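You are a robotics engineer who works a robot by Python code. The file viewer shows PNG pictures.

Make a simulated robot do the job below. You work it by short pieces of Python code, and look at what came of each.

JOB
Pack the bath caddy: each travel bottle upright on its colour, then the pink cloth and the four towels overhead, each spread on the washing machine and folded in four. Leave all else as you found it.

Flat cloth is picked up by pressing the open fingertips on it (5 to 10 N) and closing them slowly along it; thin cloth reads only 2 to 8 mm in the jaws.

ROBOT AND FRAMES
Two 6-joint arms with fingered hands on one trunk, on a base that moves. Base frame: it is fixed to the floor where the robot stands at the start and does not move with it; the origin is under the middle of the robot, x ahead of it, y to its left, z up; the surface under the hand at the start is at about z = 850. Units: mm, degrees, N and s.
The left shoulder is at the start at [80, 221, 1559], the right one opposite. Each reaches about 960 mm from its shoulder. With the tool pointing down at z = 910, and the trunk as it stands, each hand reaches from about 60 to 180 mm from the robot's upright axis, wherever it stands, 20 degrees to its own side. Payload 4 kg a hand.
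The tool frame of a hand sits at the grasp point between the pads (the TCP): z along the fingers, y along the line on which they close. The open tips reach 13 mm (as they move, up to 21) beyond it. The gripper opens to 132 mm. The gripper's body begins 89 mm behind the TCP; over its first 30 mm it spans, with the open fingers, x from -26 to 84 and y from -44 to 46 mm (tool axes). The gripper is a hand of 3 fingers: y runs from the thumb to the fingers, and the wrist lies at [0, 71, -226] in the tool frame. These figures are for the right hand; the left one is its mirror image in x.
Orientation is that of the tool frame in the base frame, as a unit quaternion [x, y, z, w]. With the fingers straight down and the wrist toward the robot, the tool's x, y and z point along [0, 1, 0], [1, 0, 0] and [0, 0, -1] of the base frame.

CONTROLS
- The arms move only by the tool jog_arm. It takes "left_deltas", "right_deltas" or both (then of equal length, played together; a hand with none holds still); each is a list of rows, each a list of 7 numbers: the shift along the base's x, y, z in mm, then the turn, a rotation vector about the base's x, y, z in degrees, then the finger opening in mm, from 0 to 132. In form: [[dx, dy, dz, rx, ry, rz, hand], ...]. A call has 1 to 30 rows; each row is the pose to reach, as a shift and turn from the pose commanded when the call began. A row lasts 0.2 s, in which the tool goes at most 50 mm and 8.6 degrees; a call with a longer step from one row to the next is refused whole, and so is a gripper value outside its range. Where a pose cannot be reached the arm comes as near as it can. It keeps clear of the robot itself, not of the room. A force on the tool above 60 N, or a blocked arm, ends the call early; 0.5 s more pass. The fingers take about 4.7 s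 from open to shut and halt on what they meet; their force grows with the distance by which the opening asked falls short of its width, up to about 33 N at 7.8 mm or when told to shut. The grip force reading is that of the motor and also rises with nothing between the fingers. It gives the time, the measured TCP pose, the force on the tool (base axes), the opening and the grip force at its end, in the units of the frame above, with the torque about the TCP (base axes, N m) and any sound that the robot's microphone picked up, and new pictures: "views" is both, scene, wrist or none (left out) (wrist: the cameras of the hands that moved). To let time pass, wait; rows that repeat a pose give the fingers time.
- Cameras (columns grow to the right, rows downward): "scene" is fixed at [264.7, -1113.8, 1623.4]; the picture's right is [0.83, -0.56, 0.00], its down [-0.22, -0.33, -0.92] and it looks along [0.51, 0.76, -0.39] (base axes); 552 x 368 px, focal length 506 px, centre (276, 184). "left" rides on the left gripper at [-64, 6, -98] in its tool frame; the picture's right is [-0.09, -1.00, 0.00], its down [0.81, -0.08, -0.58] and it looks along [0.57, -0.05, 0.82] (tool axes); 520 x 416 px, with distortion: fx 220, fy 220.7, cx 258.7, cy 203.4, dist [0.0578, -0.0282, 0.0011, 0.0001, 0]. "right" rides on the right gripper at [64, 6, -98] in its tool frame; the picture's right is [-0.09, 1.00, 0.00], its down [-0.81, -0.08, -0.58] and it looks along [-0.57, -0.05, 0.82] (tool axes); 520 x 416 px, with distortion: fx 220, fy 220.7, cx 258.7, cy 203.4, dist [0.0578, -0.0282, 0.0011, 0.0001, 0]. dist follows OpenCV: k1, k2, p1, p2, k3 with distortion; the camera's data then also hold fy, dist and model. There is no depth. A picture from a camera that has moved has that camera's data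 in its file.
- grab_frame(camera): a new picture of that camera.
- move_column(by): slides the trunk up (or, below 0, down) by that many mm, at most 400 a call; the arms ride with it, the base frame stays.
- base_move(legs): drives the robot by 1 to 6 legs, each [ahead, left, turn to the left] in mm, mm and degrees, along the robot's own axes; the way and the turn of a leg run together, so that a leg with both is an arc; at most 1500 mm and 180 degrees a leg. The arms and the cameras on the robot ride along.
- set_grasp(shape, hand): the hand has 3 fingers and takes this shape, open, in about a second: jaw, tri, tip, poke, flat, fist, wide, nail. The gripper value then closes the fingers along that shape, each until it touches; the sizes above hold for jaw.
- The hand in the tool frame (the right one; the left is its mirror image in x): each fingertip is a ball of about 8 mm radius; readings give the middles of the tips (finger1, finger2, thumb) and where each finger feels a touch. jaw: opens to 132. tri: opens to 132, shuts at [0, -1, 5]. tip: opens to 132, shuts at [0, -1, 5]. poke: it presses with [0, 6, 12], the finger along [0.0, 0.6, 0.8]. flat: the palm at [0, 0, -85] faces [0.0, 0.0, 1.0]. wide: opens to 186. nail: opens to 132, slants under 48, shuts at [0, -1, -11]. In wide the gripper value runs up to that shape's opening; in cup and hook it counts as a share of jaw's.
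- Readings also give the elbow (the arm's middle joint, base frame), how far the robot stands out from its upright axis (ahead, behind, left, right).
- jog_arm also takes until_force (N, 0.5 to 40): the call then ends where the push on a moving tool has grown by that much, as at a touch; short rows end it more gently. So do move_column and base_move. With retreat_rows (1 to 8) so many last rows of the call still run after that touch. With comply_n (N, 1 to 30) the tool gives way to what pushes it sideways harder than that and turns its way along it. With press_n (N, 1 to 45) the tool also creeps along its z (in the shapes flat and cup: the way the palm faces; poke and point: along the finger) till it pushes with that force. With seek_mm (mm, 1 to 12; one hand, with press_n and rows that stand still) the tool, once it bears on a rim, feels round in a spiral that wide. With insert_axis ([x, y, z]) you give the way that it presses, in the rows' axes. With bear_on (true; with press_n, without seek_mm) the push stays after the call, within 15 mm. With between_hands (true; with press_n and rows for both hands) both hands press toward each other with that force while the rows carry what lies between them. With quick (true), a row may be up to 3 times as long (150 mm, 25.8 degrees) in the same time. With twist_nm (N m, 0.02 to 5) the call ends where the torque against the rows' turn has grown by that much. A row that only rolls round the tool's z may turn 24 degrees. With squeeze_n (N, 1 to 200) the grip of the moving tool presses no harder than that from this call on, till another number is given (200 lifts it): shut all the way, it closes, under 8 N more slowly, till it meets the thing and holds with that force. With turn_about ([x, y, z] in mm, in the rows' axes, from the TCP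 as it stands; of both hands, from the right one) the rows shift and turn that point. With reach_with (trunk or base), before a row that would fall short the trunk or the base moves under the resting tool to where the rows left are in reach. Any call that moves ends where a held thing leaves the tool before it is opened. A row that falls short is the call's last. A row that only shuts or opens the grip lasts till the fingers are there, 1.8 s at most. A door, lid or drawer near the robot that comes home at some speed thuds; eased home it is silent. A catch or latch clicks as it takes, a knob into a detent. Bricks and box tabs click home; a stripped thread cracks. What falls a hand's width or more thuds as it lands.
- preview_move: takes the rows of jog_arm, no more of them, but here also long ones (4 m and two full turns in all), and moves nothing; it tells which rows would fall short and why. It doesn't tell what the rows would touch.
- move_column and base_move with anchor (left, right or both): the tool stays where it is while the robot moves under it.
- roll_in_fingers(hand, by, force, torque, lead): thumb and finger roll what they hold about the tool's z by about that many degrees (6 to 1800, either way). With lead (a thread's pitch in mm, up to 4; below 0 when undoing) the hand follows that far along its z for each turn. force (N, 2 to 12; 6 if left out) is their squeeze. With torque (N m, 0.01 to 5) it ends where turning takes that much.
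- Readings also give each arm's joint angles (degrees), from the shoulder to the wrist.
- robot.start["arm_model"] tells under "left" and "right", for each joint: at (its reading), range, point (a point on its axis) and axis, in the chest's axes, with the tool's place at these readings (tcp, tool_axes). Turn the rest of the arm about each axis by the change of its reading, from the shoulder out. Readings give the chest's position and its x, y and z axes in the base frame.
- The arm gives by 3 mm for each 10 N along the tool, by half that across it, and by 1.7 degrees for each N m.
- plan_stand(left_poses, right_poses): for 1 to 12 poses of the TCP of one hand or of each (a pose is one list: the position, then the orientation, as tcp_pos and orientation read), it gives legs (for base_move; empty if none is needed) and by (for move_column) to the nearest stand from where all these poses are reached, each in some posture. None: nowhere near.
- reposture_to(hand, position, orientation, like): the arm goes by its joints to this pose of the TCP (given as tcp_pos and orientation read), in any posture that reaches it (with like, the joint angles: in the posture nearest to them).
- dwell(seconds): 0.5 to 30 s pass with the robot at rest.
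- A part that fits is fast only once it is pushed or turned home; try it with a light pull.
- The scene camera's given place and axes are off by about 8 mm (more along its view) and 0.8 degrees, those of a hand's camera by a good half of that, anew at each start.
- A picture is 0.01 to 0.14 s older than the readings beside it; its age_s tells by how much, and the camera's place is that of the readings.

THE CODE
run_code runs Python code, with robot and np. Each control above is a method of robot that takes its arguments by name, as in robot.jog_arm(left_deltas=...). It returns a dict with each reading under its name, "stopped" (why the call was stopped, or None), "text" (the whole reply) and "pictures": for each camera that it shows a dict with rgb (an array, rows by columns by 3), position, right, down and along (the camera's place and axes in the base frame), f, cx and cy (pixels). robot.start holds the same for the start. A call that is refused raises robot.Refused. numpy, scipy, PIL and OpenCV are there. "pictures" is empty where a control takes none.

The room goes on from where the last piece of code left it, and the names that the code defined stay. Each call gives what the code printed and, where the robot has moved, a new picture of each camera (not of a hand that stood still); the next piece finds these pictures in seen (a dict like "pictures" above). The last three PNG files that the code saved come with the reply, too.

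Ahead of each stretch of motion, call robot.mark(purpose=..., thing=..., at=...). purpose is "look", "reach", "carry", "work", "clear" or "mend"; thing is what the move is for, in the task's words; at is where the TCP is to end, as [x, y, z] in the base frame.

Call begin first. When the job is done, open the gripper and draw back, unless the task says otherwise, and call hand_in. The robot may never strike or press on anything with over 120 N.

Request:
begin()

```text
The code runs in /workdir/runs/start0.
t: 0.0
left_tcp_pos: [600.3, 220.8, 942.4]
left_orientation: [0.707, 0.707, 0.001, 0.001]
left_wrist_force: [0.0, 0.0, 0.0]
left_ft_torque: [0.0, 0.0, 0.0]
left_grip_width: 131.9
left_gripper_force: 0.0
left_shape: jaw
left_fingertips: [[-12.0, 73.9, 5.1], [11.7, 73.6, 5.0], [0.2, -75.3, 3.2]]
left_joint angles: [0.0, 38.5, 0.0, 37.7, 0.0, -115.9, 0.0]
left_elbow: [343.0, 221.0, 1289.0]
right_tcp_pos: [600.3, -220.9, 942.7]
right_orientation: [0.707, 0.707, -0.001, -0.001]
right_wrist_force: [0.0, 0.0, 0.0]
right_ft_torque: [0.0, 0.0, 0.0]
right_grip_width: 131.9
right_gripper_force: 0.0
right_shape: jaw
right_fingertips: [[11.9, 73.0, 4.7], [-10.6, 74.0, 4.9], [0.0, -75.0, 4.4]]
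right_joint angles: [0.0, 38.7, 0.0, 37.4, 0.0, -116.0, 0.0]
right_elbow: [343.9, -221.0, 1290.0]
trunk travel left (down, up): [-811.0, 29.0]
robot x, y, heading: [0.2, 1.1, -0.2]
stands out: [730.0, 290.0, 290.0, 290.0]
chest position: [5.6, -0.0, 1558.5]
chest axes: [[1.0, 0.0, -0.0036], [0.0, 1.0, 0.0], [0.0036, 0.0, 1.0]]
at 0 s; pictures: scene, right, left
```

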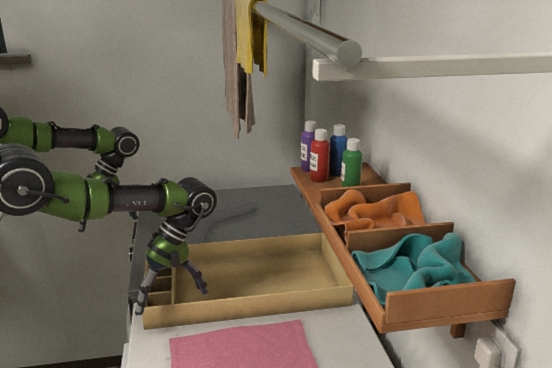

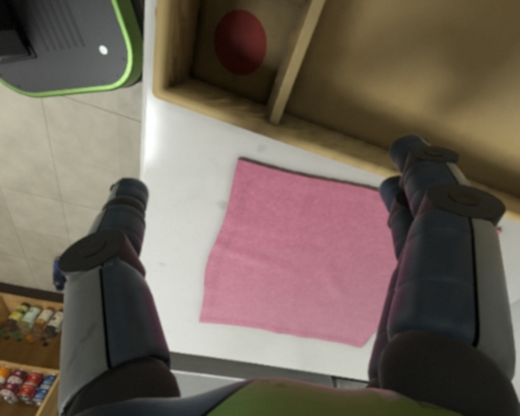

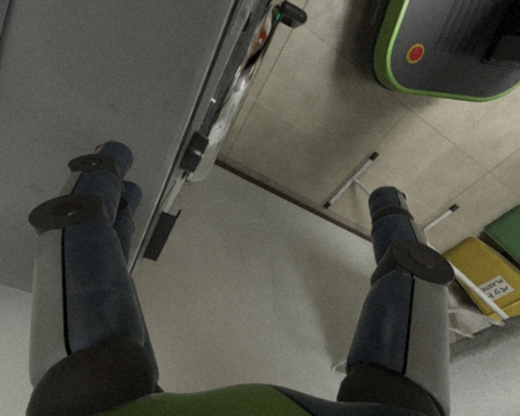

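```python
import numpy as np, cv2, os
from PIL import Image
print(os.getcwd(), os.listdir('.'))
s=robot.start
print(s.keys())
for k,v in s['pictures'].items():
    print(k,{a:(b if a!='rgb' else b.shape) for a,b in v.items()})
print(s['arm_model'])
def up(p,name,k=3,box=None):
    im=p['rgb'] if isinstance(p,dict) else p
    if box: im=im[box[1]:box[3],box[0]:box[2]]
    im=cv2.resize(im,None,fx=k,fy=k,interpolation=cv2.INTER_CUBIC)
    Image.fromarray(im).save(name)
up(s['pictures']['scene'],'sc.png',3)
up(s['pictures']['right'],'r.png',2)
up(s['pictures']['left'],'l.png',2)
```

```text
/workdir/runs/start0 ['now.json', '.link', '.new', '.mark', '.shown', 'printed.txt', 'pics']
dict_keys(['stopped', 'text', 't', 'left_tcp_pos', 'left_orientation', 'left_wrist_force', 'left_ft_torque', 'left_grip_width', 'left_gripper_force', 'left_shape', 'left_fingertips', 'left_joint angles', 'left_elbow', 'right_tcp_pos', 'right_orientation', 'right_wrist_force', 'right_ft_torque', 'right_grip_width', 'right_gripper_force', 'right_shape', 'right_fingertips', 'right_joint angles', 'right_elbow', 'trunk travel left (down, up)', 'robot x, y, heading', 'stands out', 'chest position', 'chest axes', 'pictures', 'arm_model'])
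scene {'position': array([  264.7, -1113.8,  1623.4]), 'right': array([ 0.8289, -0.5593,  0.    ]), 'down': array([-0.2209, -0.3274, -0.9187]), 'along': array([ 0.5139,  0.7615, -0.3949]), 'f': 505.5, 'cx': 276.0, 'cy': 184.0, 'age_s': 0.081, 'rgb': (368, 552, 3)}
right {'position': array([ 605.7, -157.4, 1039.9]), 'right': array([ 0.9957, -0.0929, -0.0012]), 'down': array([-0.0753, -0.8144,  0.5755]), 'along': array([-0.0544, -0.5728, -0.8178]), 'f': 220.0, 'cx': 258.7, 'cy': 203.4, 'fy': 220.7, 'dist': array([ 0.0578, -0.0282,  0.0011,  0.0001,  0.    ]), 'model': 'radial', 'age_s': 0.046, 'rgb': (416, 520, 3)}
left {'position': array([ 605.7,  156.4, 1040.7]), 'right': array([-0.9957, -0.0927, -0.0016]), 'down': array([-0.0768,  0.8144,  0.5752]), 'along': array([-0.0521,  0.5728, -0.818 ]), 'f': 220.0, 'cx': 258.7, 'cy': 203.4, 'fy': 220.7, 'dist': array([ 0.0578, -0.0282,  0.0011,  0.0001,  0.    ]), 'model': 'radial', 'age_s': 0.034, 'rgb': (416, 520, 3)}
{'left': {'at': [0.0, 38.54, 0.0, 37.69, 0.01, -115.94, 0.02], 'range': [[-107.0, 107.0], [-66.0, 124.0], [0.0, 0.0], [2.0, 147.0], [-164.0, 164.0], [-115.0, 115.0], [-172.0, 172.0]], 'point': [[74.0, 220.8, 104.0], [74.4, 220.8, 0.4], [144.8, 220.8, -87.3], [338.7, 220.8, -268.3], [436.2, 220.8, -330.9], [662.3, 220.9, -385.4], [617.7, 220.8, -439.4]], 'axis': [[-0.0036, 0.0, 1.0], [0.0, -1.0, 0.0], [0.0, 0.0, 0.0], [0.0, -1.0, 0.0], [-0.9721, 0.0, 0.2346], [0.0, -1.0, 0.0001], [0.6362, 0.0001, 0.7716]], 'slides': [False, False, False, False, False, False, False], 'tcp': [593.5, 220.8, -611.6], 'tool_axes': [[-0.0003, 1.0, 0.0001], [1.0, 0.0003, 0.0086], [0.0086, 0.0001, -1.0]]}, 'right': {'at': [0.0, 38.73, 0.0, 37.36, -0.02, -115.95, 0.01], 'range': [[-107.0, 107.0], [-66.0, 124.0], [0.0, 0.0], [2.0, 147.0], [-164.0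, 164.0], [-115.0, 115.0], [-172.0, 172.0]], 'point': [[74.0, -220.8, 104.0], [74.4, -220.8, 0.4], [145.1, -220.8, -87.1], [339.6, -220.8, -267.4], [436.9, -220.8, -330.2], [662.9, -220.8, -385.3], [618.2, -220.8, -439.2]], 'axis': [[0.0036, 0.0, -1.0], [0.0, -1.0, 0.0], [0.0, 0.0, 0.0], [0.0, -1.0, 0.0], [0.9716, 0.0, -0.2368], [0.0001, -1.0, 0.0003], [-0.6381, -0.0003, -0.77]], 'slides': [False, False, False, False, False, False, False], 'tcp': [593.6, -220.9, -611.3], 'tool_axes': [[0.0, 1.0, -0.0004], [1.0, 0.0, 0.0061], [0.0061, -0.0004, -1.0]]}}
at 0 s; pictures: sc.png, r.png, l.png
```

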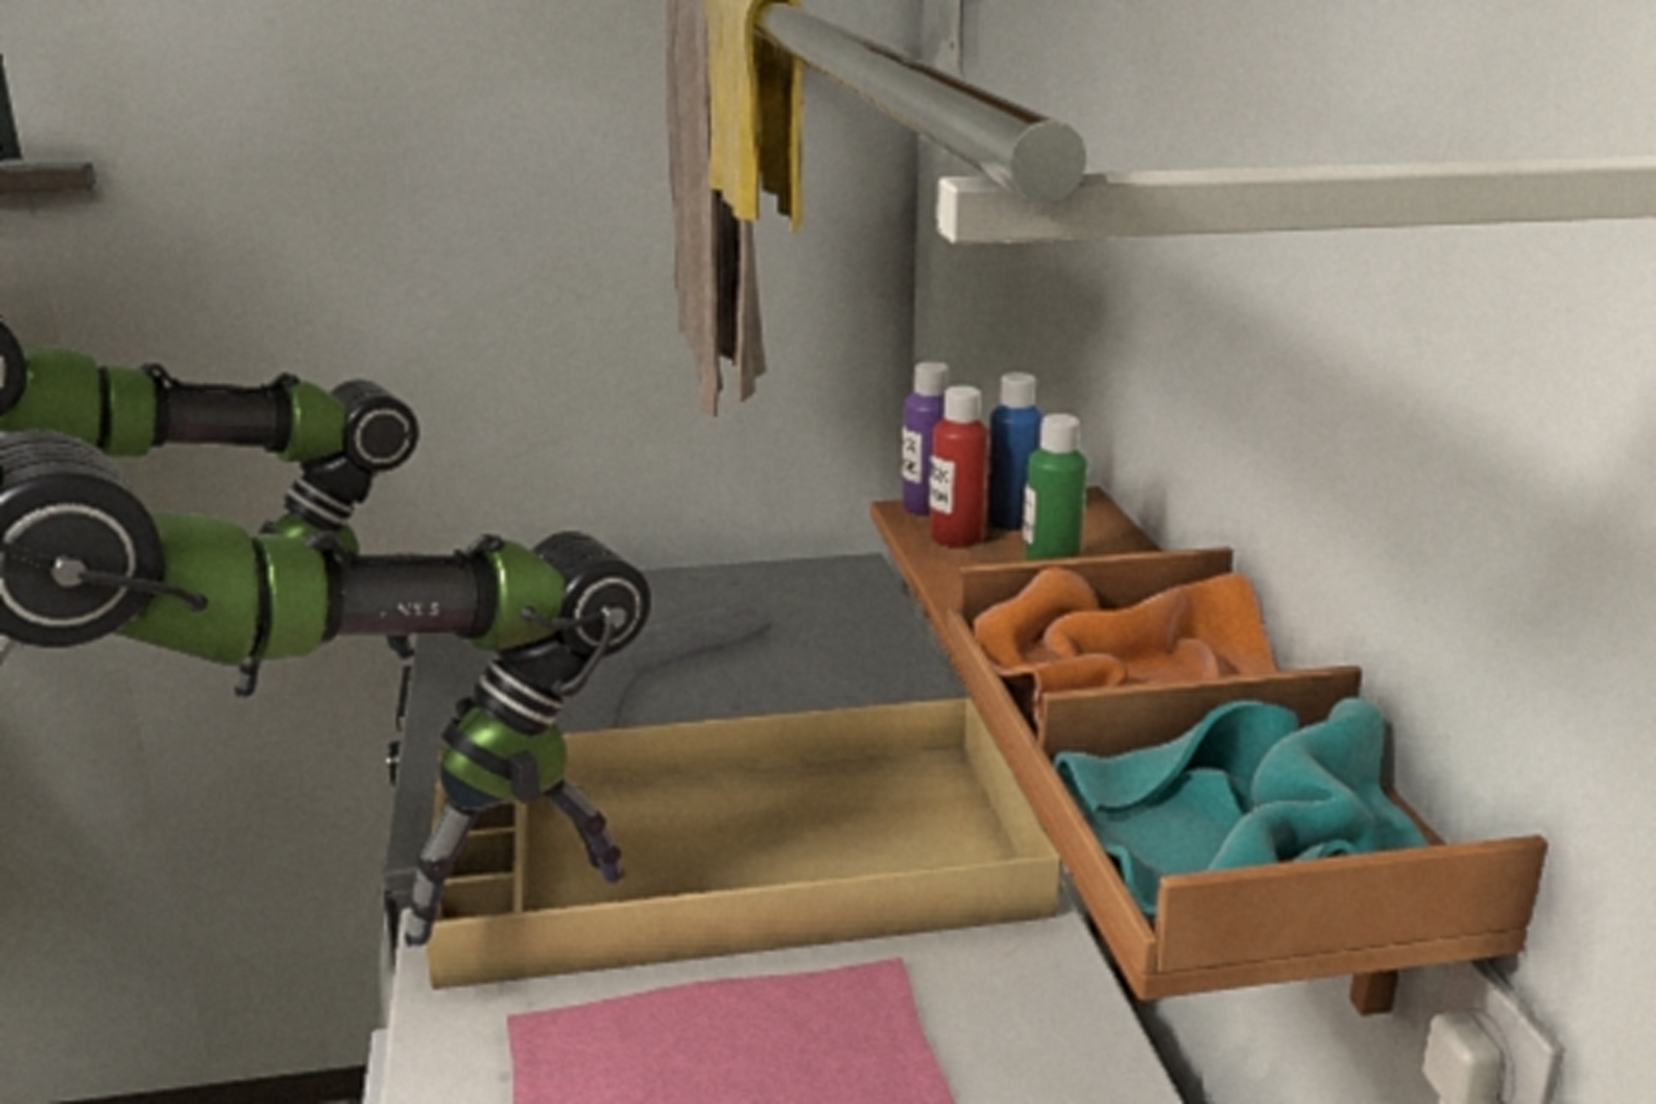

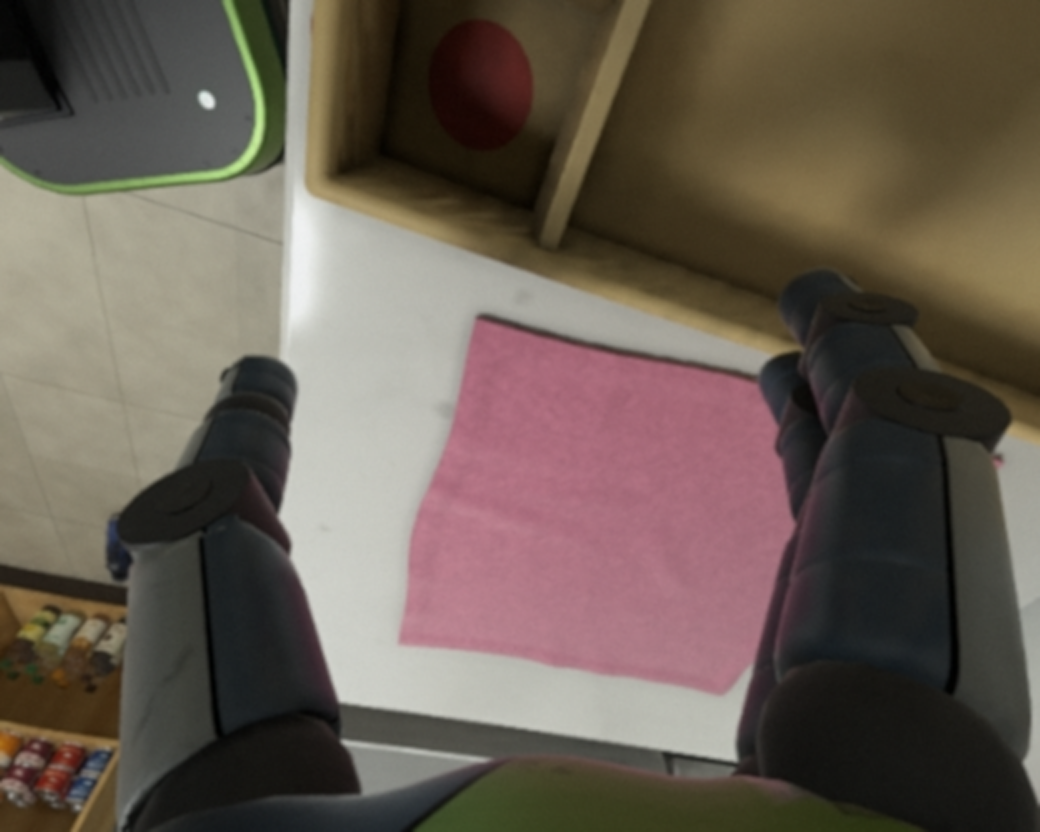

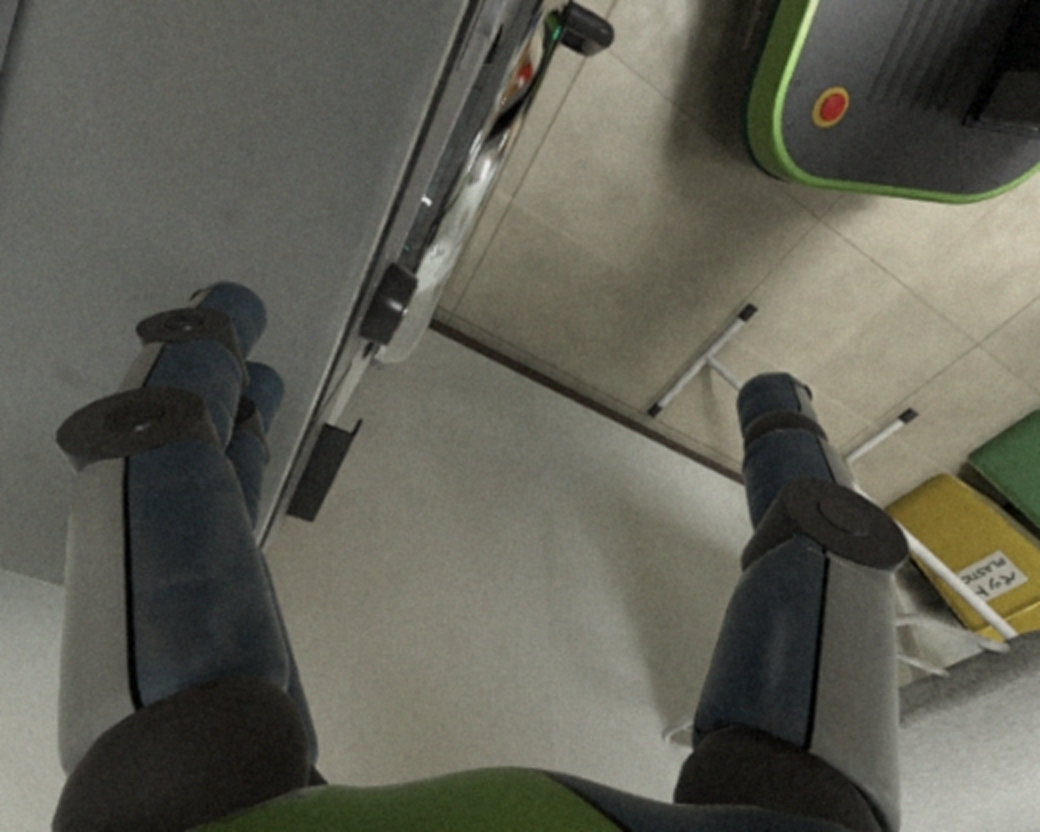

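```python
def ray(p,u,v):
    if 'dist' in p:
        K=np.array([[p['f'],0,p['cx']],[0,p.get('fy',p['f']),p['cy']],[0,0,1]])
        n=cv2.undistortPoints(np.array([[[u,v]]],float),K,np.array(p['dist'],float))[0,0]
    else:
        n=np.array([(u-p['cx'])/p['f'],(v-p['cy'])/p['f']])
    d=np.array(p['along'])+n[0]*np.array(p['right'])+n[1]*np.array(p['down'])
    return np.array(p['position'],float),d/np.linalg.norm(d)
def bp(p,u,v,z):
    o,d=ray(p,u,v); return o+d*(z-o[2])/d[2]
def proj(p,X):
    X=np.atleast_2d(np.array(X,float))-np.array(p['position'])
    c=np.stack([X@np.array(p['right']),X@np.array(p['down']),X@np.array(p['along'])],1)
    x=c[:,0]/c[:,2];y=c[:,1]/c[:,2]
    if 'dist' in p:
        k1,k2,p1,p2,k3=p['dist'];r2=x*x+y*y;f=1+k1*r2+k2*r2*r2+k3*r2**3
        x,y=x*f+2*p1*x*y+p2*(r2+2*x*x),y*f+p1*(r2+2*y*y)+2*p2*x*y
    return np.stack([p['f']*x+p['cx'],p.get('fy',p['f'])*y+p['cy']],1)
def tri(*obs):
    A=np.zeros((3,3));b=np.zeros(3);R=[]
    for p,u,v in obs:
        o,d=ray(p,u,v);M=np.eye(3)-np.outer(d,d);A+=M;b+=M@o;R.append((M,o))
    X=np.linalg.solve(A,b)
    return X.round(1),[round(float(np.linalg.norm(M@(X-o))),1) for M,o in R]
np.set_printoptions(suppress=True,precision=1,linewidth=160)
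S0=s['pictures']['scene'];R0=s['pictures']['right'];L0=s['pictures']['left']
f3=lambda u,v:((u+.5)/3-.5,(v+.5)/3-.5)
f2=lambda u,v:((u+.5)/2-.5,(v+.5)/2-.5)
for n,(u,v) in dict(pinkNL=(508,1016),pinkFL=(902,959),cadNRb=(434,988),cadFRb=(1057,914),wmfront1=(365,1100),wmfront2=(403,910),wmback1=(1183,1100),wmback2=(1075,905),dryBackFar=(882,553),dryF=(388,870),dryF2=(418,640),dryfar=(650,568)).items():
    print(n,bp(S0,*f3(u,v),850))
print()
for n,(u,v) in dict(pinkNL=(478,316),pinkNR=(400,642),pinkFR=(725,694),pinkFL=(1003,460),wmf1=(280,350),wmf2=(290,10),wmr1=(345,705),wmr2=(735,762),red=(482,85)).items():
    print(n,bp(R0,*f2(u,v),850))
print(tri((S0,*f3(508,1016)),(R0,*f2(478,316))))
print(tri((S0,*f3(902,959)),(R0,*f2(1003,460))))
print(tri((S0,*f3(428,922)),(R0,*f2(308,190))))
print(tri((S0,*f3(519,910)),(R0,*f2(548,247))))
for n,(u,v) in dict(a=(470,0),b=(350,340),c=(255,540),d=(0,570),e=(60,585),f=(0,60),g=(20,0)).items():
    print(n,bp(L0,*f2(u,v),850))
print(proj(S0,[s['left_tcp_pos'],s['right_tcp_pos']])*3)
```

```text
pinkNL [ 575.  -220.7  850. ]
pinkFL [ 861.7 -333.1  850. ]
cadNRb [ 540.3 -158.5  850. ]
cadFRb [1003.2 -358.2  850. ]
wmfront1 [ 457.  -246.4  850. ]
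wmfront2 [554.6 -48.9 850. ]
wmback1 [ 933.1 -567.7  850. ]
wmback2 [1024.  -357.4  850. ]
dryBackFar [1327.9  339.3  850. ]
dryF [563.4  13.8 850. ]
dryF2 [742.6 431.4 850. ]
dryfar [1057.   464.2  850. ]

pinkNL [ 579.6 -237.8  850. ]
pinkNR [ 474.9 -515.   850. ]
pinkFR [ 753.9 -629.7  850. ]
pinkFL [ 858.6 -350.5  850. ]
wmf1 [ 483.  -246.7  850. ]
wmf2 [ 535.3 -130.4  850. ]
wmr1 [ 395.8 -621.1  850. ]
wmr2 [ 792.3 -799.7  850. ]
red [ 593.3 -154.7  850. ]
(array([ 576.1, -232.4,  858.8]), [4.9, 4.9])
(array([ 852.2, -343.7,  858.1]), [2.7, 2.7])
(array([ 544.8, -170. ,  915.8]), [6.3, 6.3])
(array([ 606.8, -190.5,  916.6]), [3.9, 3.9])
a [623.2 135.  850. ]
b [676.6 258.6 850. ]
c [755.4 411.5 850. ]
d [938.1 459.8 850. ]
e [903.4 473.2 850. ]
f [782.9 162.3 850. ]
g [768.9 144.8 850. ]
[[340.8 671.2]
 [528.8 902.2]]
at 0 s; pictures: none, as the robot has not moved
```

```python
TH=np.radians(-23.5)
U=np.array([np.cos(TH),np.sin(TH),0]);V=np.array([-np.sin(TH),np.cos(TH),0]);Z=np.array([0,0,1.])
RM=np.stack([U,V,Z],1)  # room->base
def toR(X): return np.array(X,float)@RM
def toB(X): return np.array(X,float)@RM.T
def bpu(p,u,v,uu):
    o,d=ray(p,u,v);o=toR(o);d=toR(d);return o+d*(uu-o[0])/d[0]
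def bpv(p,u,v,vv):
    o,d=ray(p,u,v);o=toR(o);d=toR(d);return o+d*(vv-o[1])/d[1]
def bpz(p,u,v,z): return toR(bp(p,u,v,z))
print('cam',toR(S0['position']))
for n,(u,v) in dict(cNR=(428,922),cFR=(1059,852),cFL=(968,700),cL=(565,733),div=(519,910),d1=(512,872),d2=(512,830)).items():
    print(n,bpz(S0,*f3(u,v),916))
for z in (1000,1050,1100,1150,1200):
    print(z,[bpz(S0,*f3(u,v),z) for u,v in [(872,503),(1100,487),(1143,975),(1527,930)]])
    print('   bottles',[bpz(S0,*f3(u,v),z) for u,v in [(925,507),(958,536),(1010,520),(1052,552)]])
for uu in (700,750,800,850,900):
    print(uu,[bpu(S0,*f3(u,v),uu) for u,v in [(1048,160),(775,20),(712,415),(745,218),(945,210)]])
up(S0,'a.png',8,(280,105,400,205))
up(S0,'b.png',6,(200,0,380,150))
up(S0,'c.png',6,(310,175,530,340))
```

```text
cam [ 686.9 -915.9 1623.4]
cNR [561.2  64.4 916. ]
cFR [1058.4   65.4  916. ]
cFL [1053.4  325.   916. ]
cL [669.9 331.9 916. ]
div [628.6  66.9 916. ]
d1 [623.1 118.1 916. ]
d2 [622.7 178.4 916. ]
1000 [array([1025.2,  641.5, 1000. ]), array([1295.4,  643.1, 1000. ]), array([1023.4, -190. , 1000. ]), array([1289.2, -193. , 1000. ])]
   bottles [array([1081. ,  618.7, 1000. ]), array([1095.5,  530.1, 1000. ]), array([1163.3,  563.9, 1000. ]), array([1180.6,  470.2, 1000. ])]
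1050 [array([ 998.1,  516.6, 1050. ]), array([1246.6,  518.1, 1050. ]), array([ 996.4, -248.3, 1050. ]), array([1240.9, -251. , 1050. ])]
   bottles [array([1049.4,  495.6, 1050. ]), array([1062.7,  414.1, 1050. ]), array([1125.1,  445.2, 1050. ]), array([1141. ,  359.1, 1050. ])]
1100 [array([ 970.9,  391.7, 1100. ]), array([1197.8,  393. , 1100. ]), array([ 969.4, -306.5, 1100. ]), array([1192.6, -308.9, 1100. ])]
   bottles [array([1017.8,  372.5, 1100. ]), array([1029.9,  298.2, 1100. ]), array([1086.9,  326.5, 1100. ]), array([1101.4,  247.9, 1100. ])]
1150 [array([ 943.8,  266.8, 1150. ]), array([1149.,  268., 1150.]), array([ 942.4, -364.7, 1150. ]), array([1144.3, -366.9, 1150. ])]
   bottles [array([ 986.2,  249.5, 1150. ]), array([ 997.1,  182.2, 1150. ]), array([1048.7,  207.9, 1150. ]), array([1061.8,  136.7, 1150. ])]
1200 [array([ 916.7,  141.9, 1200. ]), array([1100.2,  143. , 1200. ]), array([ 915.4, -422.9, 1200. ]), array([1096. , -424.9, 1200. ])]
   bottles [array([ 954.6,  126.4, 1200. ]), array([ 964.4,   66.2, 1200. ]), array([1010.5,   89.2, 1200. ]), array([1022.2,   25.5, 1200. ])]
700 [array([ 700. , -876.8, 1617.1]), array([ 700. , -828.9, 1617.4]), array([ 700. , -788.7, 1581.8]), array([ 700. , -814.3, 1603.9]), array([ 700. , -866.4, 1613.9])]
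750 [array([ 750. , -727.9, 1593.2]), array([ 750. , -497.7, 1594.6]), array([ 750. , -304.3, 1423.5]), array([ 750. , -427.2, 1529.5]), array([ 750. , -677.8, 1577.8])]
800 [array([ 800. , -579. , 1569.4]), array([ 800. , -166.5, 1571.8]), array([ 800. ,  180.1, 1265.3]), array([ 800. ,  -40.2, 1455.2]), array([ 800. , -489.3, 1541.7])]
850 [array([ 850. , -430.1, 1545.5]), array([ 850. ,  164.8, 1549. ]), array([ 850. ,  664.6, 1107. ]), array([ 850. ,  346.8, 1380.8]), array([ 850. , -300.7, 1505.6])]
900 [array([ 900. , -281.2, 1521.6]), array([ 900. ,  496. , 1526.2]), array([ 900. , 1149. ,  948.7]), array([ 900. ,  733.8, 1306.5]), array([ 900. , -112.2, 1469.5])]
at 0 s; pictures: a.png, b.png, c.png
```

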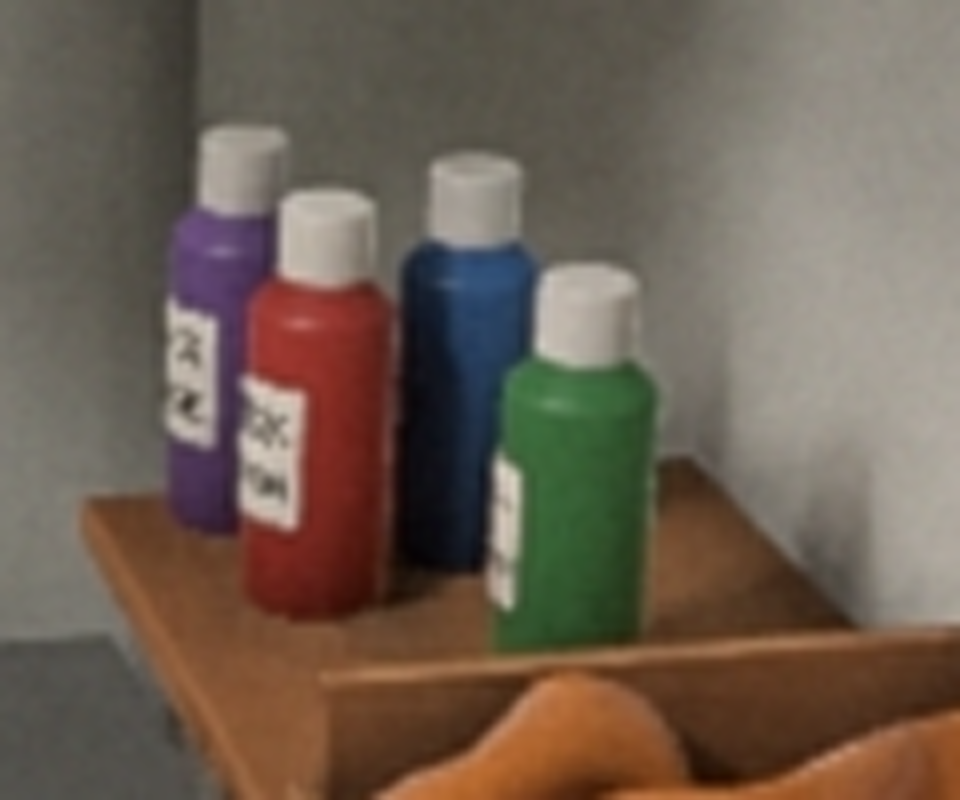

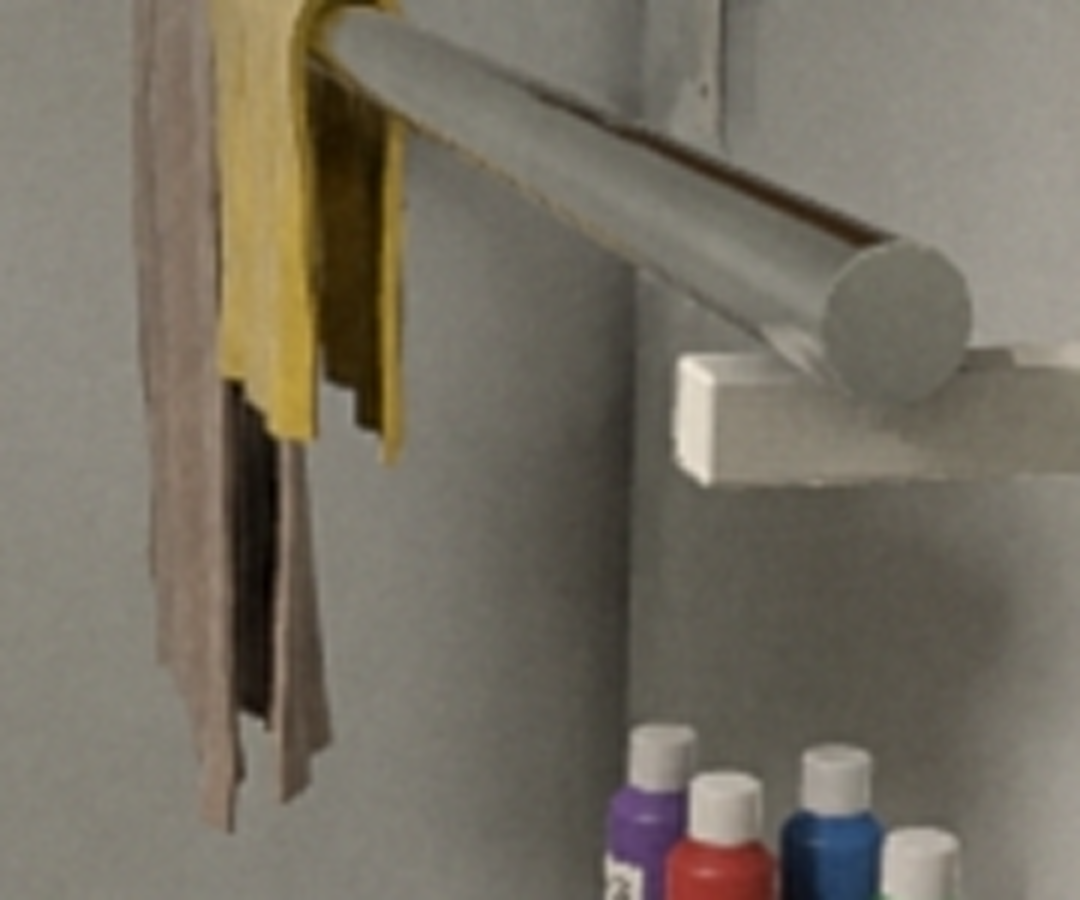

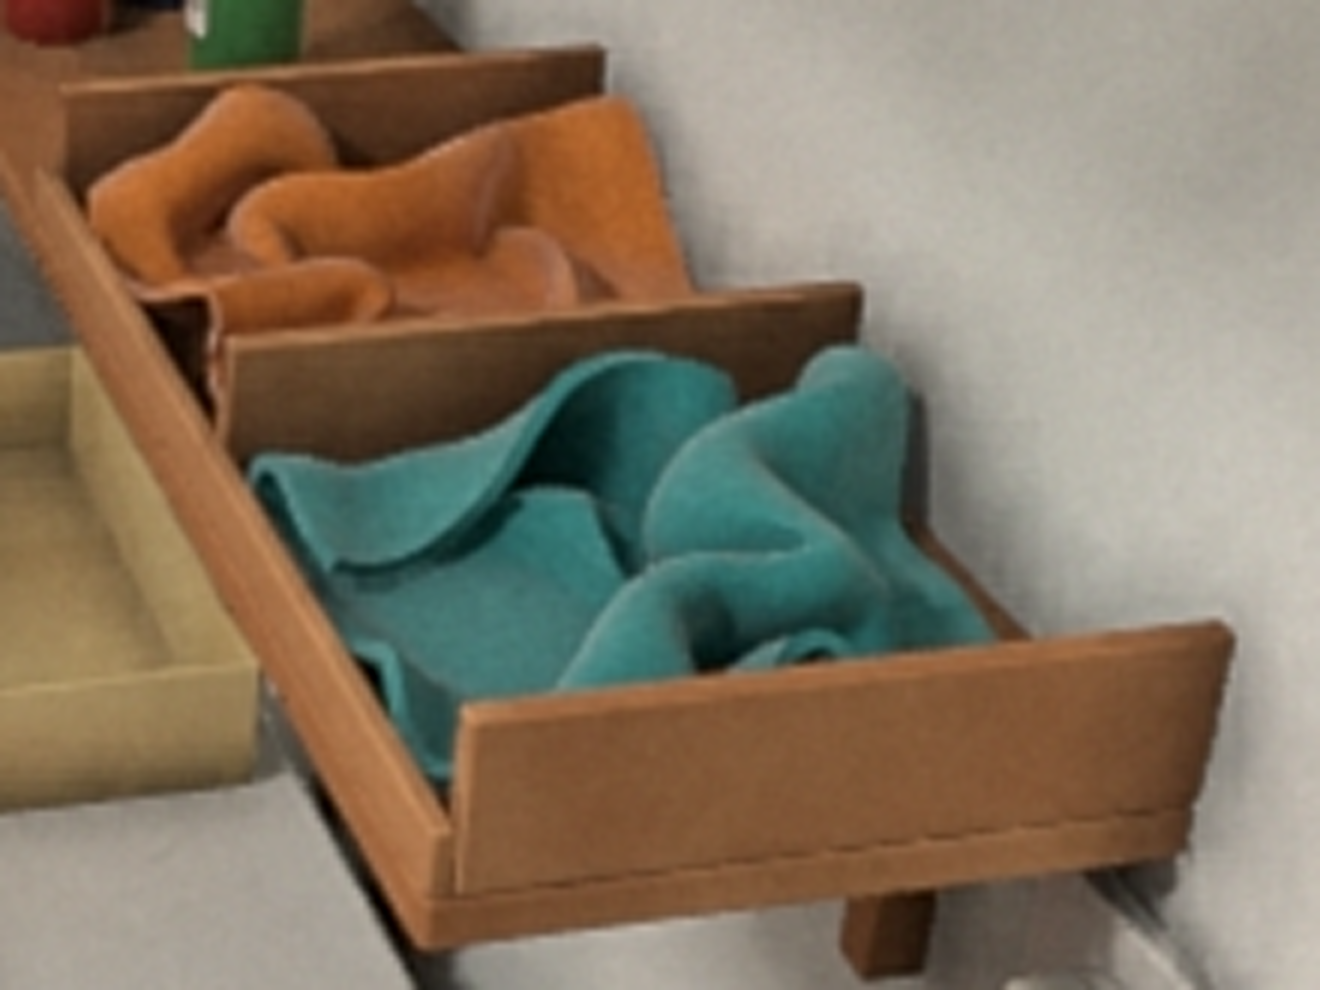

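```python
from scipy.spatial.transform import Rotation as Rot, Slerp
from scipy.optimize import least_squares
AM=s['arm_model']
JI=[0,1,3,4,5,6]
def _rod(a,t):
    K=np.array([[0,-a[2],a[1]],[a[2],0,-a[0]],[-a[1],a[0],0]]);return np.eye(3)+np.sin(t)*K+(1-np.cos(t))*K@K
MOD={}
for h in ('left','right'):
    m=AM[h];MOD[h]=dict(at=np.array(m['at'])[JI],rg=np.array(m['range'])[JI],p=np.array(m['point'])[JI],a=np.array([np.array(m['axis'][i])/np.linalg.norm(m['axis'][i]) for i in JI]),tcp=np.array(m['tcp']),R=Rot.from_matrix(np.array(m['tool_axes']).T).as_matrix())
def fk(h,q):
    m=MOD[h];R=np.eye(3);t=np.zeros(3);pts=[]
    for i in range(6):
        pts.append(R@m['p'][i]+t)
        Ri=_rod(m['a'][i],np.radians(q[i]-m['at'][i]));ti=m['p'][i]-Ri@m['p'][i]
        t=R@ti+t;R=R@Ri
    return R@m['tcp']+t,R@m['R'],np.array(pts)
def Rz(d): return Rot.from_euler('z',d,degrees=True).as_matrix()
def Ry(d): return Rot.from_euler('y',d,degrees=True).as_matrix()
def Rx(d): return Rot.from_euler('x',d,degrees=True).as_matrix()
# stand: (u,v,heading in room, chest z)
def ik(h,P,R,stand,q0,lim=True):
    C=Rz(stand[2]);o=np.array([stand[0],stand[1],stand[3]])+C@np.array([5.5,0,0])
    Pc=C.T@(np.array(P,float)-o);Rc=C.T@R
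    def res(q):
        p,r,_=fk(h,q);return np.r_[p-Pc,300*Rot.from_matrix(r@Rc.T).as_rotvec()]
    rg=MOD[h]['rg']
    q0=np.clip(q0,rg[:,0]+.01,rg[:,1]-.01)
    r=least_squares(res,q0,bounds=(rg[:,0]-1,rg[:,1]+1))
    pts=fk(h,r.x)[2]@C.T+o
    return r.x,float(np.linalg.norm(r.fun)),pts
def ikall(h,P,R,stand):
    out=[]
    for q0 in ([0,40,60,0,-60,0],[0,40,60,60,-60,90],[0,40,60,-60,-60,-90],[0,40,60,0,60,0],[0,40,60,120,60,-90],[0,40,60,-120,60,90],[0,40,60,60,-60,-150],[0,40,60,-60,-60,150]):
        q,e,pts=ik(h,P,R,stand,np.array(q0,float))
        if e<1 and not any(np.abs(q-o[0]).max()<2 for o in out): out.append((q,pts[2],pts[4]))
    return out
def ori(z,y):
    z=np.array(z,float);z/=np.linalg.norm(z);y=np.array(y,float);y-=z*(y@z);y/=np.linalg.norm(y)
    return np.stack([np.cross(y,z),y,z],1)
def dirv(az,el):
    az,el=np.radians(az),np.radians(el);return np.array([np.cos(el)*np.cos(az),np.cos(el)*np.sin(az),np.sin(el)])
def hori(h,az,el):  # fingers toward az/el, closing level, camera on top
    return ori(dirv(az,el),dirv(az+(-90 if h=='right' else 90),0))
print(hori('right',0,0),hori('left',0,0))
for st in [(200,0,0,1558),(200,100,0,1558),(200,100,0,1400)]:
  for h in ('right','left'):
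    for az,el in [(0,-20),(30,-20),(30,-45),(0,-45)]:
        print(st,h,az,el)
        for P in ([1060,137,1240],[990,250,1240],[595,95,950],[595,290,950]):
            print('    ',P,[(q.round(0).tolist(),e.round(0).tolist(),w.round(0).tolist()) for q,e,w in ikall(h,P,hori(h,az,el),st)][:1])
```

```text
31.0, 321.0, 1400.0])]
     [595, 95, 950] [([-20.0, -31.0, 109.0, 48.0, -35.0, 63.0], [128.0, 276.0, 1218.0], [436.0, 166.0, 1110.0])]
     [595, 290, 950] [([42.0, -25.0, 105.0, 57.0, -87.0, 24.0], [190.0, 138.0, 1202.0], [435.0, 361.0, 1109.0])]
(200, 100, 0, 1558) right 0 -20
     [1060, 137, 1240] [([-18.0, 37.0, 65.0, 41.0, -36.0, 62.0], [523.0, -41.0, 1282.0], [848.0, 66.0, 1317.0])]
     [990, 250, 1240] [([-31.0, 34.0, 71.0, 20.0, -31.0, 83.0], [486.0, 3.0, 1269.0], [778.0, 179.0, 1317.0])]
     [595, 95, 950] [([-55.0, -24.0, 90.0, 57.0, 15.0, 50.0], [213.0, -219.0, 1201.0], [383.0, 24.0, 1027.0])]
     [595, 290, 950] [([-73.0, 2.0, 67.0, 85.0, 31.0, 29.0], [295.0, -74.0, 1185.0], [383.0, 219.0, 1027.0])]
(200, 100, 0, 1558) right 30 -20
     [1060, 137, 1240] [([-8.0, 45.0, 50.0, 71.0, -66.0, 26.0], [571.0, -79.0, 1323.0], [912.0, -30.0, 1317.0])]
     [990, 250, 1240] [([-20.0, 37.0, 65.0, 63.0, -58.0, 39.0], [520.0, -34.0, 1281.0], [842.0, 83.0, 1317.0])]
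     [595, 95, 950] [([-16.0, -25.0, 91.0, 89.0, -53.0, -6.0], [162.0, -156.0, 1202.0], [447.0, -72.0, 1027.0])]
     [595, 290, 950] [([-56.0, -8.0, 77.0, 106.0, -16.0, -8.0], [274.0, -132.0, 1182.0], [447.0, 123.0, 1027.0])]
(200, 100, 0, 1558) right 30 -45
     [1060, 137, 1240] [([-10.0, 60.0, 36.0, 54.0, -77.0, 49.0], [618.0, -63.0, 1403.0], [957.0, -4.0, 1400.0])]
     [990, 250, 1240] [([-21.0, 49.0, 56.0, 49.0, -74.0, 64.0], [570.0, -11.0, 1344.0], [887.0, 109.0, 1400.0])]
     [595, 95, 950] [([-20.0, -23.0, 104.0, 57.0, -61.0, 42.0], [179.0, -157.0, 1197.0], [492.0, -46.0, 1110.0])]
     [595, 290, 950] [([-52.0, -5.0, 89.0, 40.0, -37.0, 73.0], [285.0, -116.0, 1182.0], [492.0, 149.0, 1110.0])]
(200, 100, 0, 1558) right 0 -45
     [1060, 137, 1240] [([-17.0, 49.0, 57.0, 33.0, -58.0, 85.0], [576.0, -32.0, 1342.0], [901.0, 66.0, 1400.0])]
     [990, 250, 1240] [([-29.0, 45.0, 65.0, 22.0, -56.0, 99.0], [537.0, 19.0, 1320.0], [831.0, 179.0, 1400.0])]
     [595, 95, 950] [([-43.0, -24.0, 105.0, 14.0, -25.0, 107.0], [194.0, -203.0, 1201.0], [436.0, 24.0, 1110.0])]
     [595, 290, 950] [([-66.0, -0.0, 84.0, -27.0, -30.0, 155.0], [297.0, -87.0, 1183.0], [436.0, 219.0, 1110.0])]
(200, 100, 0, 1558) left 0 -20
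     [1060, 137, 1240] [([-11.0, 33.0, 71.0, 46.0, -42.0, 57.0], [514.0, 274.0, 1267.0], [848.0, 208.0, 1317.0])]
     [990, 250, 1240] [([-0.0, 20.0, 92.0, 51.0, -56.0, 55.0], [448.0, 321.0, 1221.0], [778.0, 321.0, 1317.0])]
     [595, 95, 950] [([-57.0, -23.0, 90.0, 62.0, 16.0, 46.0], [219.0, 415.0, 1199.0], [383.0, 166.0, 1027.0])]
     [595, 290, 950] [([22.0, -33.0, 95.0, 88.0, -60.0, -11.0], [120.0, 257.0, 1223.0], [383.0, 361.0, 1027.0])]
(200, 100, 0, 1558) left 30 -20
     [1060, 137, 1240] [([-22.0, 38.0, 63.0, -22.0, -28.0, 125.0], [524.0, 222.0, 1288.0], [841.0, 92.0, 1317.0])]
     [990, 250, 1240] [([-13.0, 21.0, 90.0, -2.0, -37.0, 106.0], [449.0, 281.0, 1224.0], [771.0, 205.0, 1317.0])]
     [595, 95, 950] [([-71.0, -9.0, 78.0, 95.0, 56.0, 28.0], [274.0, 340.0, 1182.0], [376.0, 50.0, 1027.0])]
     [595, 290, 950] [([-39.0, -32.0, 94.0, 69.0, 28.0, 44.0], [153.0, 424.0, 1219.0], [376.0, 245.0, 1027.0])]
(200, 100, 0, 1558) left 30 -45
     [1060, 137, 1240] [([-18.0, 47.0, 60.0, 2.0, -50.0, 121.0], [566.0, 225.0, 1333.0], [887.0, 119.0, 1400.0])]
     [990, 250, 1240] [([-9.0, 32.0, 89.0, 10.0, -64.0, 113.0], [506.0, 283.0, 1260.0], [817.0, 232.0, 1400.0])]
     [595, 95, 950] [([-60.0, -14.0, 98.0, 131.0, 46.0, 6.0], [254.0, 368.0, 1185.0], [421.0, 76.0, 1109.0])]
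     [595, 290, 950] [([-19.0, -34.0, 110.0, 1.0, -20.0, 121.0], [115.0, 379.0, 1224.0], [422.0, 272.0, 1110.0])]
(200, 100, 0, 1558) left 0 -45
     [1060, 137, 1240] [([-10.0, 46.0, 63.0, 37.0, -64.0, 81.0], [570.0, 268.0, 1324.0], [901.0, 208.0, 1400.0])]
     [990, 250, 1240] [([-0.0, 32.0, 87.0, 41.0, -78.0, 80.0], [514.0, 321.0, 1263.0], [831.0, 321.0, 1400.0])]
     [595, 95, 950] [([-45.0, -23.0, 104.0, 10.0, -24.0, 112.0], [201.0, 401.0, 1199.0], [436.0, 166.0, 1110.0])]
     [595, 290, 950] [([15.0, -32.0, 109.0, 59.0, -62.0, 36.0], [120.0, 279.0, 1220.0], [435.0, 361.0, 1109.0])]
(200, 100, 0, 1400) right 0 -20
     [1060, 137, 1240] [([-18.0, 45.0, 78.0, 29.0, -53.0, 79.0], [557.0, -30.0, 1161.0], [848.0, 66.0, 1317.0])]
     [990, 250, 1240] [([-31.0, 42.0, 83.0, 13.0, -52.0, 92.0], [521.0, 24.0, 1149.0], [778.0, 179.0, 1317.0])]
     [595, 95, 950] [([-55.0, -32.0, 122.0, -39.0, -21.0, 144.0], [186.0, -256.0, 1061.0], [383.0, 24.0, 1027.0])]
     [595, 290, 950] [([-73.0, -4.0, 101.0, -54.0, -38.0, 160.0], [284.0, -110.0, 1024.0], [383.0, 219.0, 1027.0])]
(200, 100, 0, 1400) right 30 -20
     [1060, 137, 1240] [([-8.0, 51.0, 66.0, 64.0, -75.0, 47.0], [593.0, -76.0, 1196.0], [912.0, -30.0, 1317.0])]
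     [990, 250, 1240] [([-20.0, 45.0, 79.0, 54.0, -69.0, 59.0], [554.0, -22.0, 1161.0], [842.0, 83.0, 1317.0])]
     [595, 95, 950] [([-16.0, -33.0, 123.0, 72.0, -57.0, 24.0], [118.0, -169.0, 1063.0], [447.0, -72.0, 1027.0])]
     [595, 290, 950] [([-56.0, -13.0, 110.0, 36.0, -27.0, 66.0], [253.0, -162.0, 1027.0], [447.0, 123.0, 1027.0])]
(200, 100, 0, 1400) right 30 -45
     [1060, 137, 1240] [([-10.0, 67.0, 47.0, 52.0, -88.0, 64.0], [635.0, -60.0, 1291.0], [957.0, -4.0, 1400.0])]
     [990, 250, 1240] [([-21.0, 59.0, 64.0, 46.0, -86.0, 77.0], [600.0, 0.0, 1243.0], [887.0, 109.0, 1400.0])]
     [595, 95, 950] [([-20.0, -23.0, 131.0, 49.0, -77.0, 65.0], [174.0, -159.0, 1041.0], [492.0, -46.0, 1110.0])]
     [595, 290, 950] [([-52.0, -4.0, 115.0, 27.0, -60.0, 92.0], [287.0, -113.0, 1024.0], [492.0, 149.0, 1110.0])]
(200, 100, 0, 1400) right 0 -45
     [1060, 137, 1240] [([-17.0, 59.0, 64.0, 29.0, -73.0, 94.0], [608.0, -22.0, 1242.0], [901.0, 66.0, 1400.0])]
     [990, 250, 1240] [([-29.0, 56.0, 71.0, 19.0, -73.0, 105.0], [572.0, 38.0, 1222.0], [831.0, 179.0, 1400.0])]
     [595, 95, 950] [([-43.0, -25.0, 132.0, 7.0, -50.0, 114.0], [189.0, -207.0, 1045.0], [436.0, 24.0, 1110.0])]
     [595, 290, 950] [([-66.0, 0.0, 110.0, -16.0, -55.0, 141.0], [298.0, -85.0, 1026.0], [436.0, 219.0, 1110.0])]
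(200, 100, 0, 1400) left 0 -20
     [1060, 137, 1240] [([-11.0, 42.0, 84.0, 35.0, -59.0, 74.0], [554.0, 266.0, 1148.0], [848.0, 208.0, 1317.0])]
     [990, 250, 1240] [([-0.0, 32.0, 103.0, 43.0, -71.0, 73.0], [510.0, 321.0, 1102.0], [778.0, 321.0, 1317.0])]
     [595, 95, 950] [([-57.0, -30.0, 122.0, -41.0, -22.0, 146.0], [195.0, 452.0, 1058.0], [383.0, 166.0, 1027.0])]
     [595, 290, 950] [([21.0, -43.0, 127.0, 76.0, -63.0, 15.0], [70.0, 238.0, 1099.0], [383.0, 361.0, 1027.0])]
(200, 100, 0, 1400) left 30 -20
     [1060, 137, 1240] [([-22.0, 46.0, 76.0, -13.0, -48.0, 115.0], [554.0, 209.0, 1167.0], [841.0, 92.0, 1317.0])]
     [990, 250, 1240] [([-13.0, 32.0, 102.0, -2.0, -60.0, 104.0], [508.0, 267.0, 1105.0], [771.0, 205.0, 1317.0])]
     [595, 95, 950] [([-71.0, -15.0, 111.0, 111.0, 62.0, -3.0], [262.0, 375.0, 1028.0], [376.0, 50.0, 1027.0])]
     [595, 290, 950] [([-38.0, -41.0, 126.0, -65.0, -28.0, 173.0], [111.0, 455.0, 1091.0], [377.0, 246.0, 1028.0])]
(200, 100, 0, 1400) left 30 -45
     [1060, 137, 1240] [([-18.0, 58.0, 67.0, 1.0, -68.0, 122.0], [601.0, 214.0, 1234.0], [887.0, 119.0, 1400.0])]
     [990, 250, 1240] [([-9.0, 45.0, 94.0, 9.0, -83.0, 116.0], [569.0, 273.0, 1164.0], [817.0, 232.0, 1400.0])]
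     [595, 95, 950] [([-60.0, -14.0, 124.0, -36.0, -65.0, 165.0], [255.0, 366.0, 1027.0], [422.0, 76.0, 1110.0])]
     [595, 290, 950] [([-19.0, -37.0, 138.0, 1.0, -45.0, 122.0], [98.0, 385.0, 1076.0], [422.0, 272.0, 1110.0])]
(200, 100, 0, 1400) left 0 -45
     [1060, 137, 1240] [([-10.0, 56.0, 70.0, 33.0, -79.0, 91.0], [608.0, 261.0, 1226.0], [901.0, 208.0, 1400.0])]
     [990, 250, 1240] [([-0.0, 46.0, 93.0, 40.0, -93.0, 92.0], [576.0, 321.0, 1168.0], [831.0, 321.0, 1400.0])]
     [595, 95, 950] [([-45.0, -24.0, 132.0, 5.0, -51.0, 117.0], [197.0, 405.0, 1042.0], [436.0, 166.0, 1110.0])]
     [595, 290, 950] [([14.0, -35.0, 137.0, 51.0, -77.0, 58.0], [104.0, 275.0, 1070.0], [435.0, 361.0, 1109.0])]
at 0 s; pictures: none, as the robot has not moved
```

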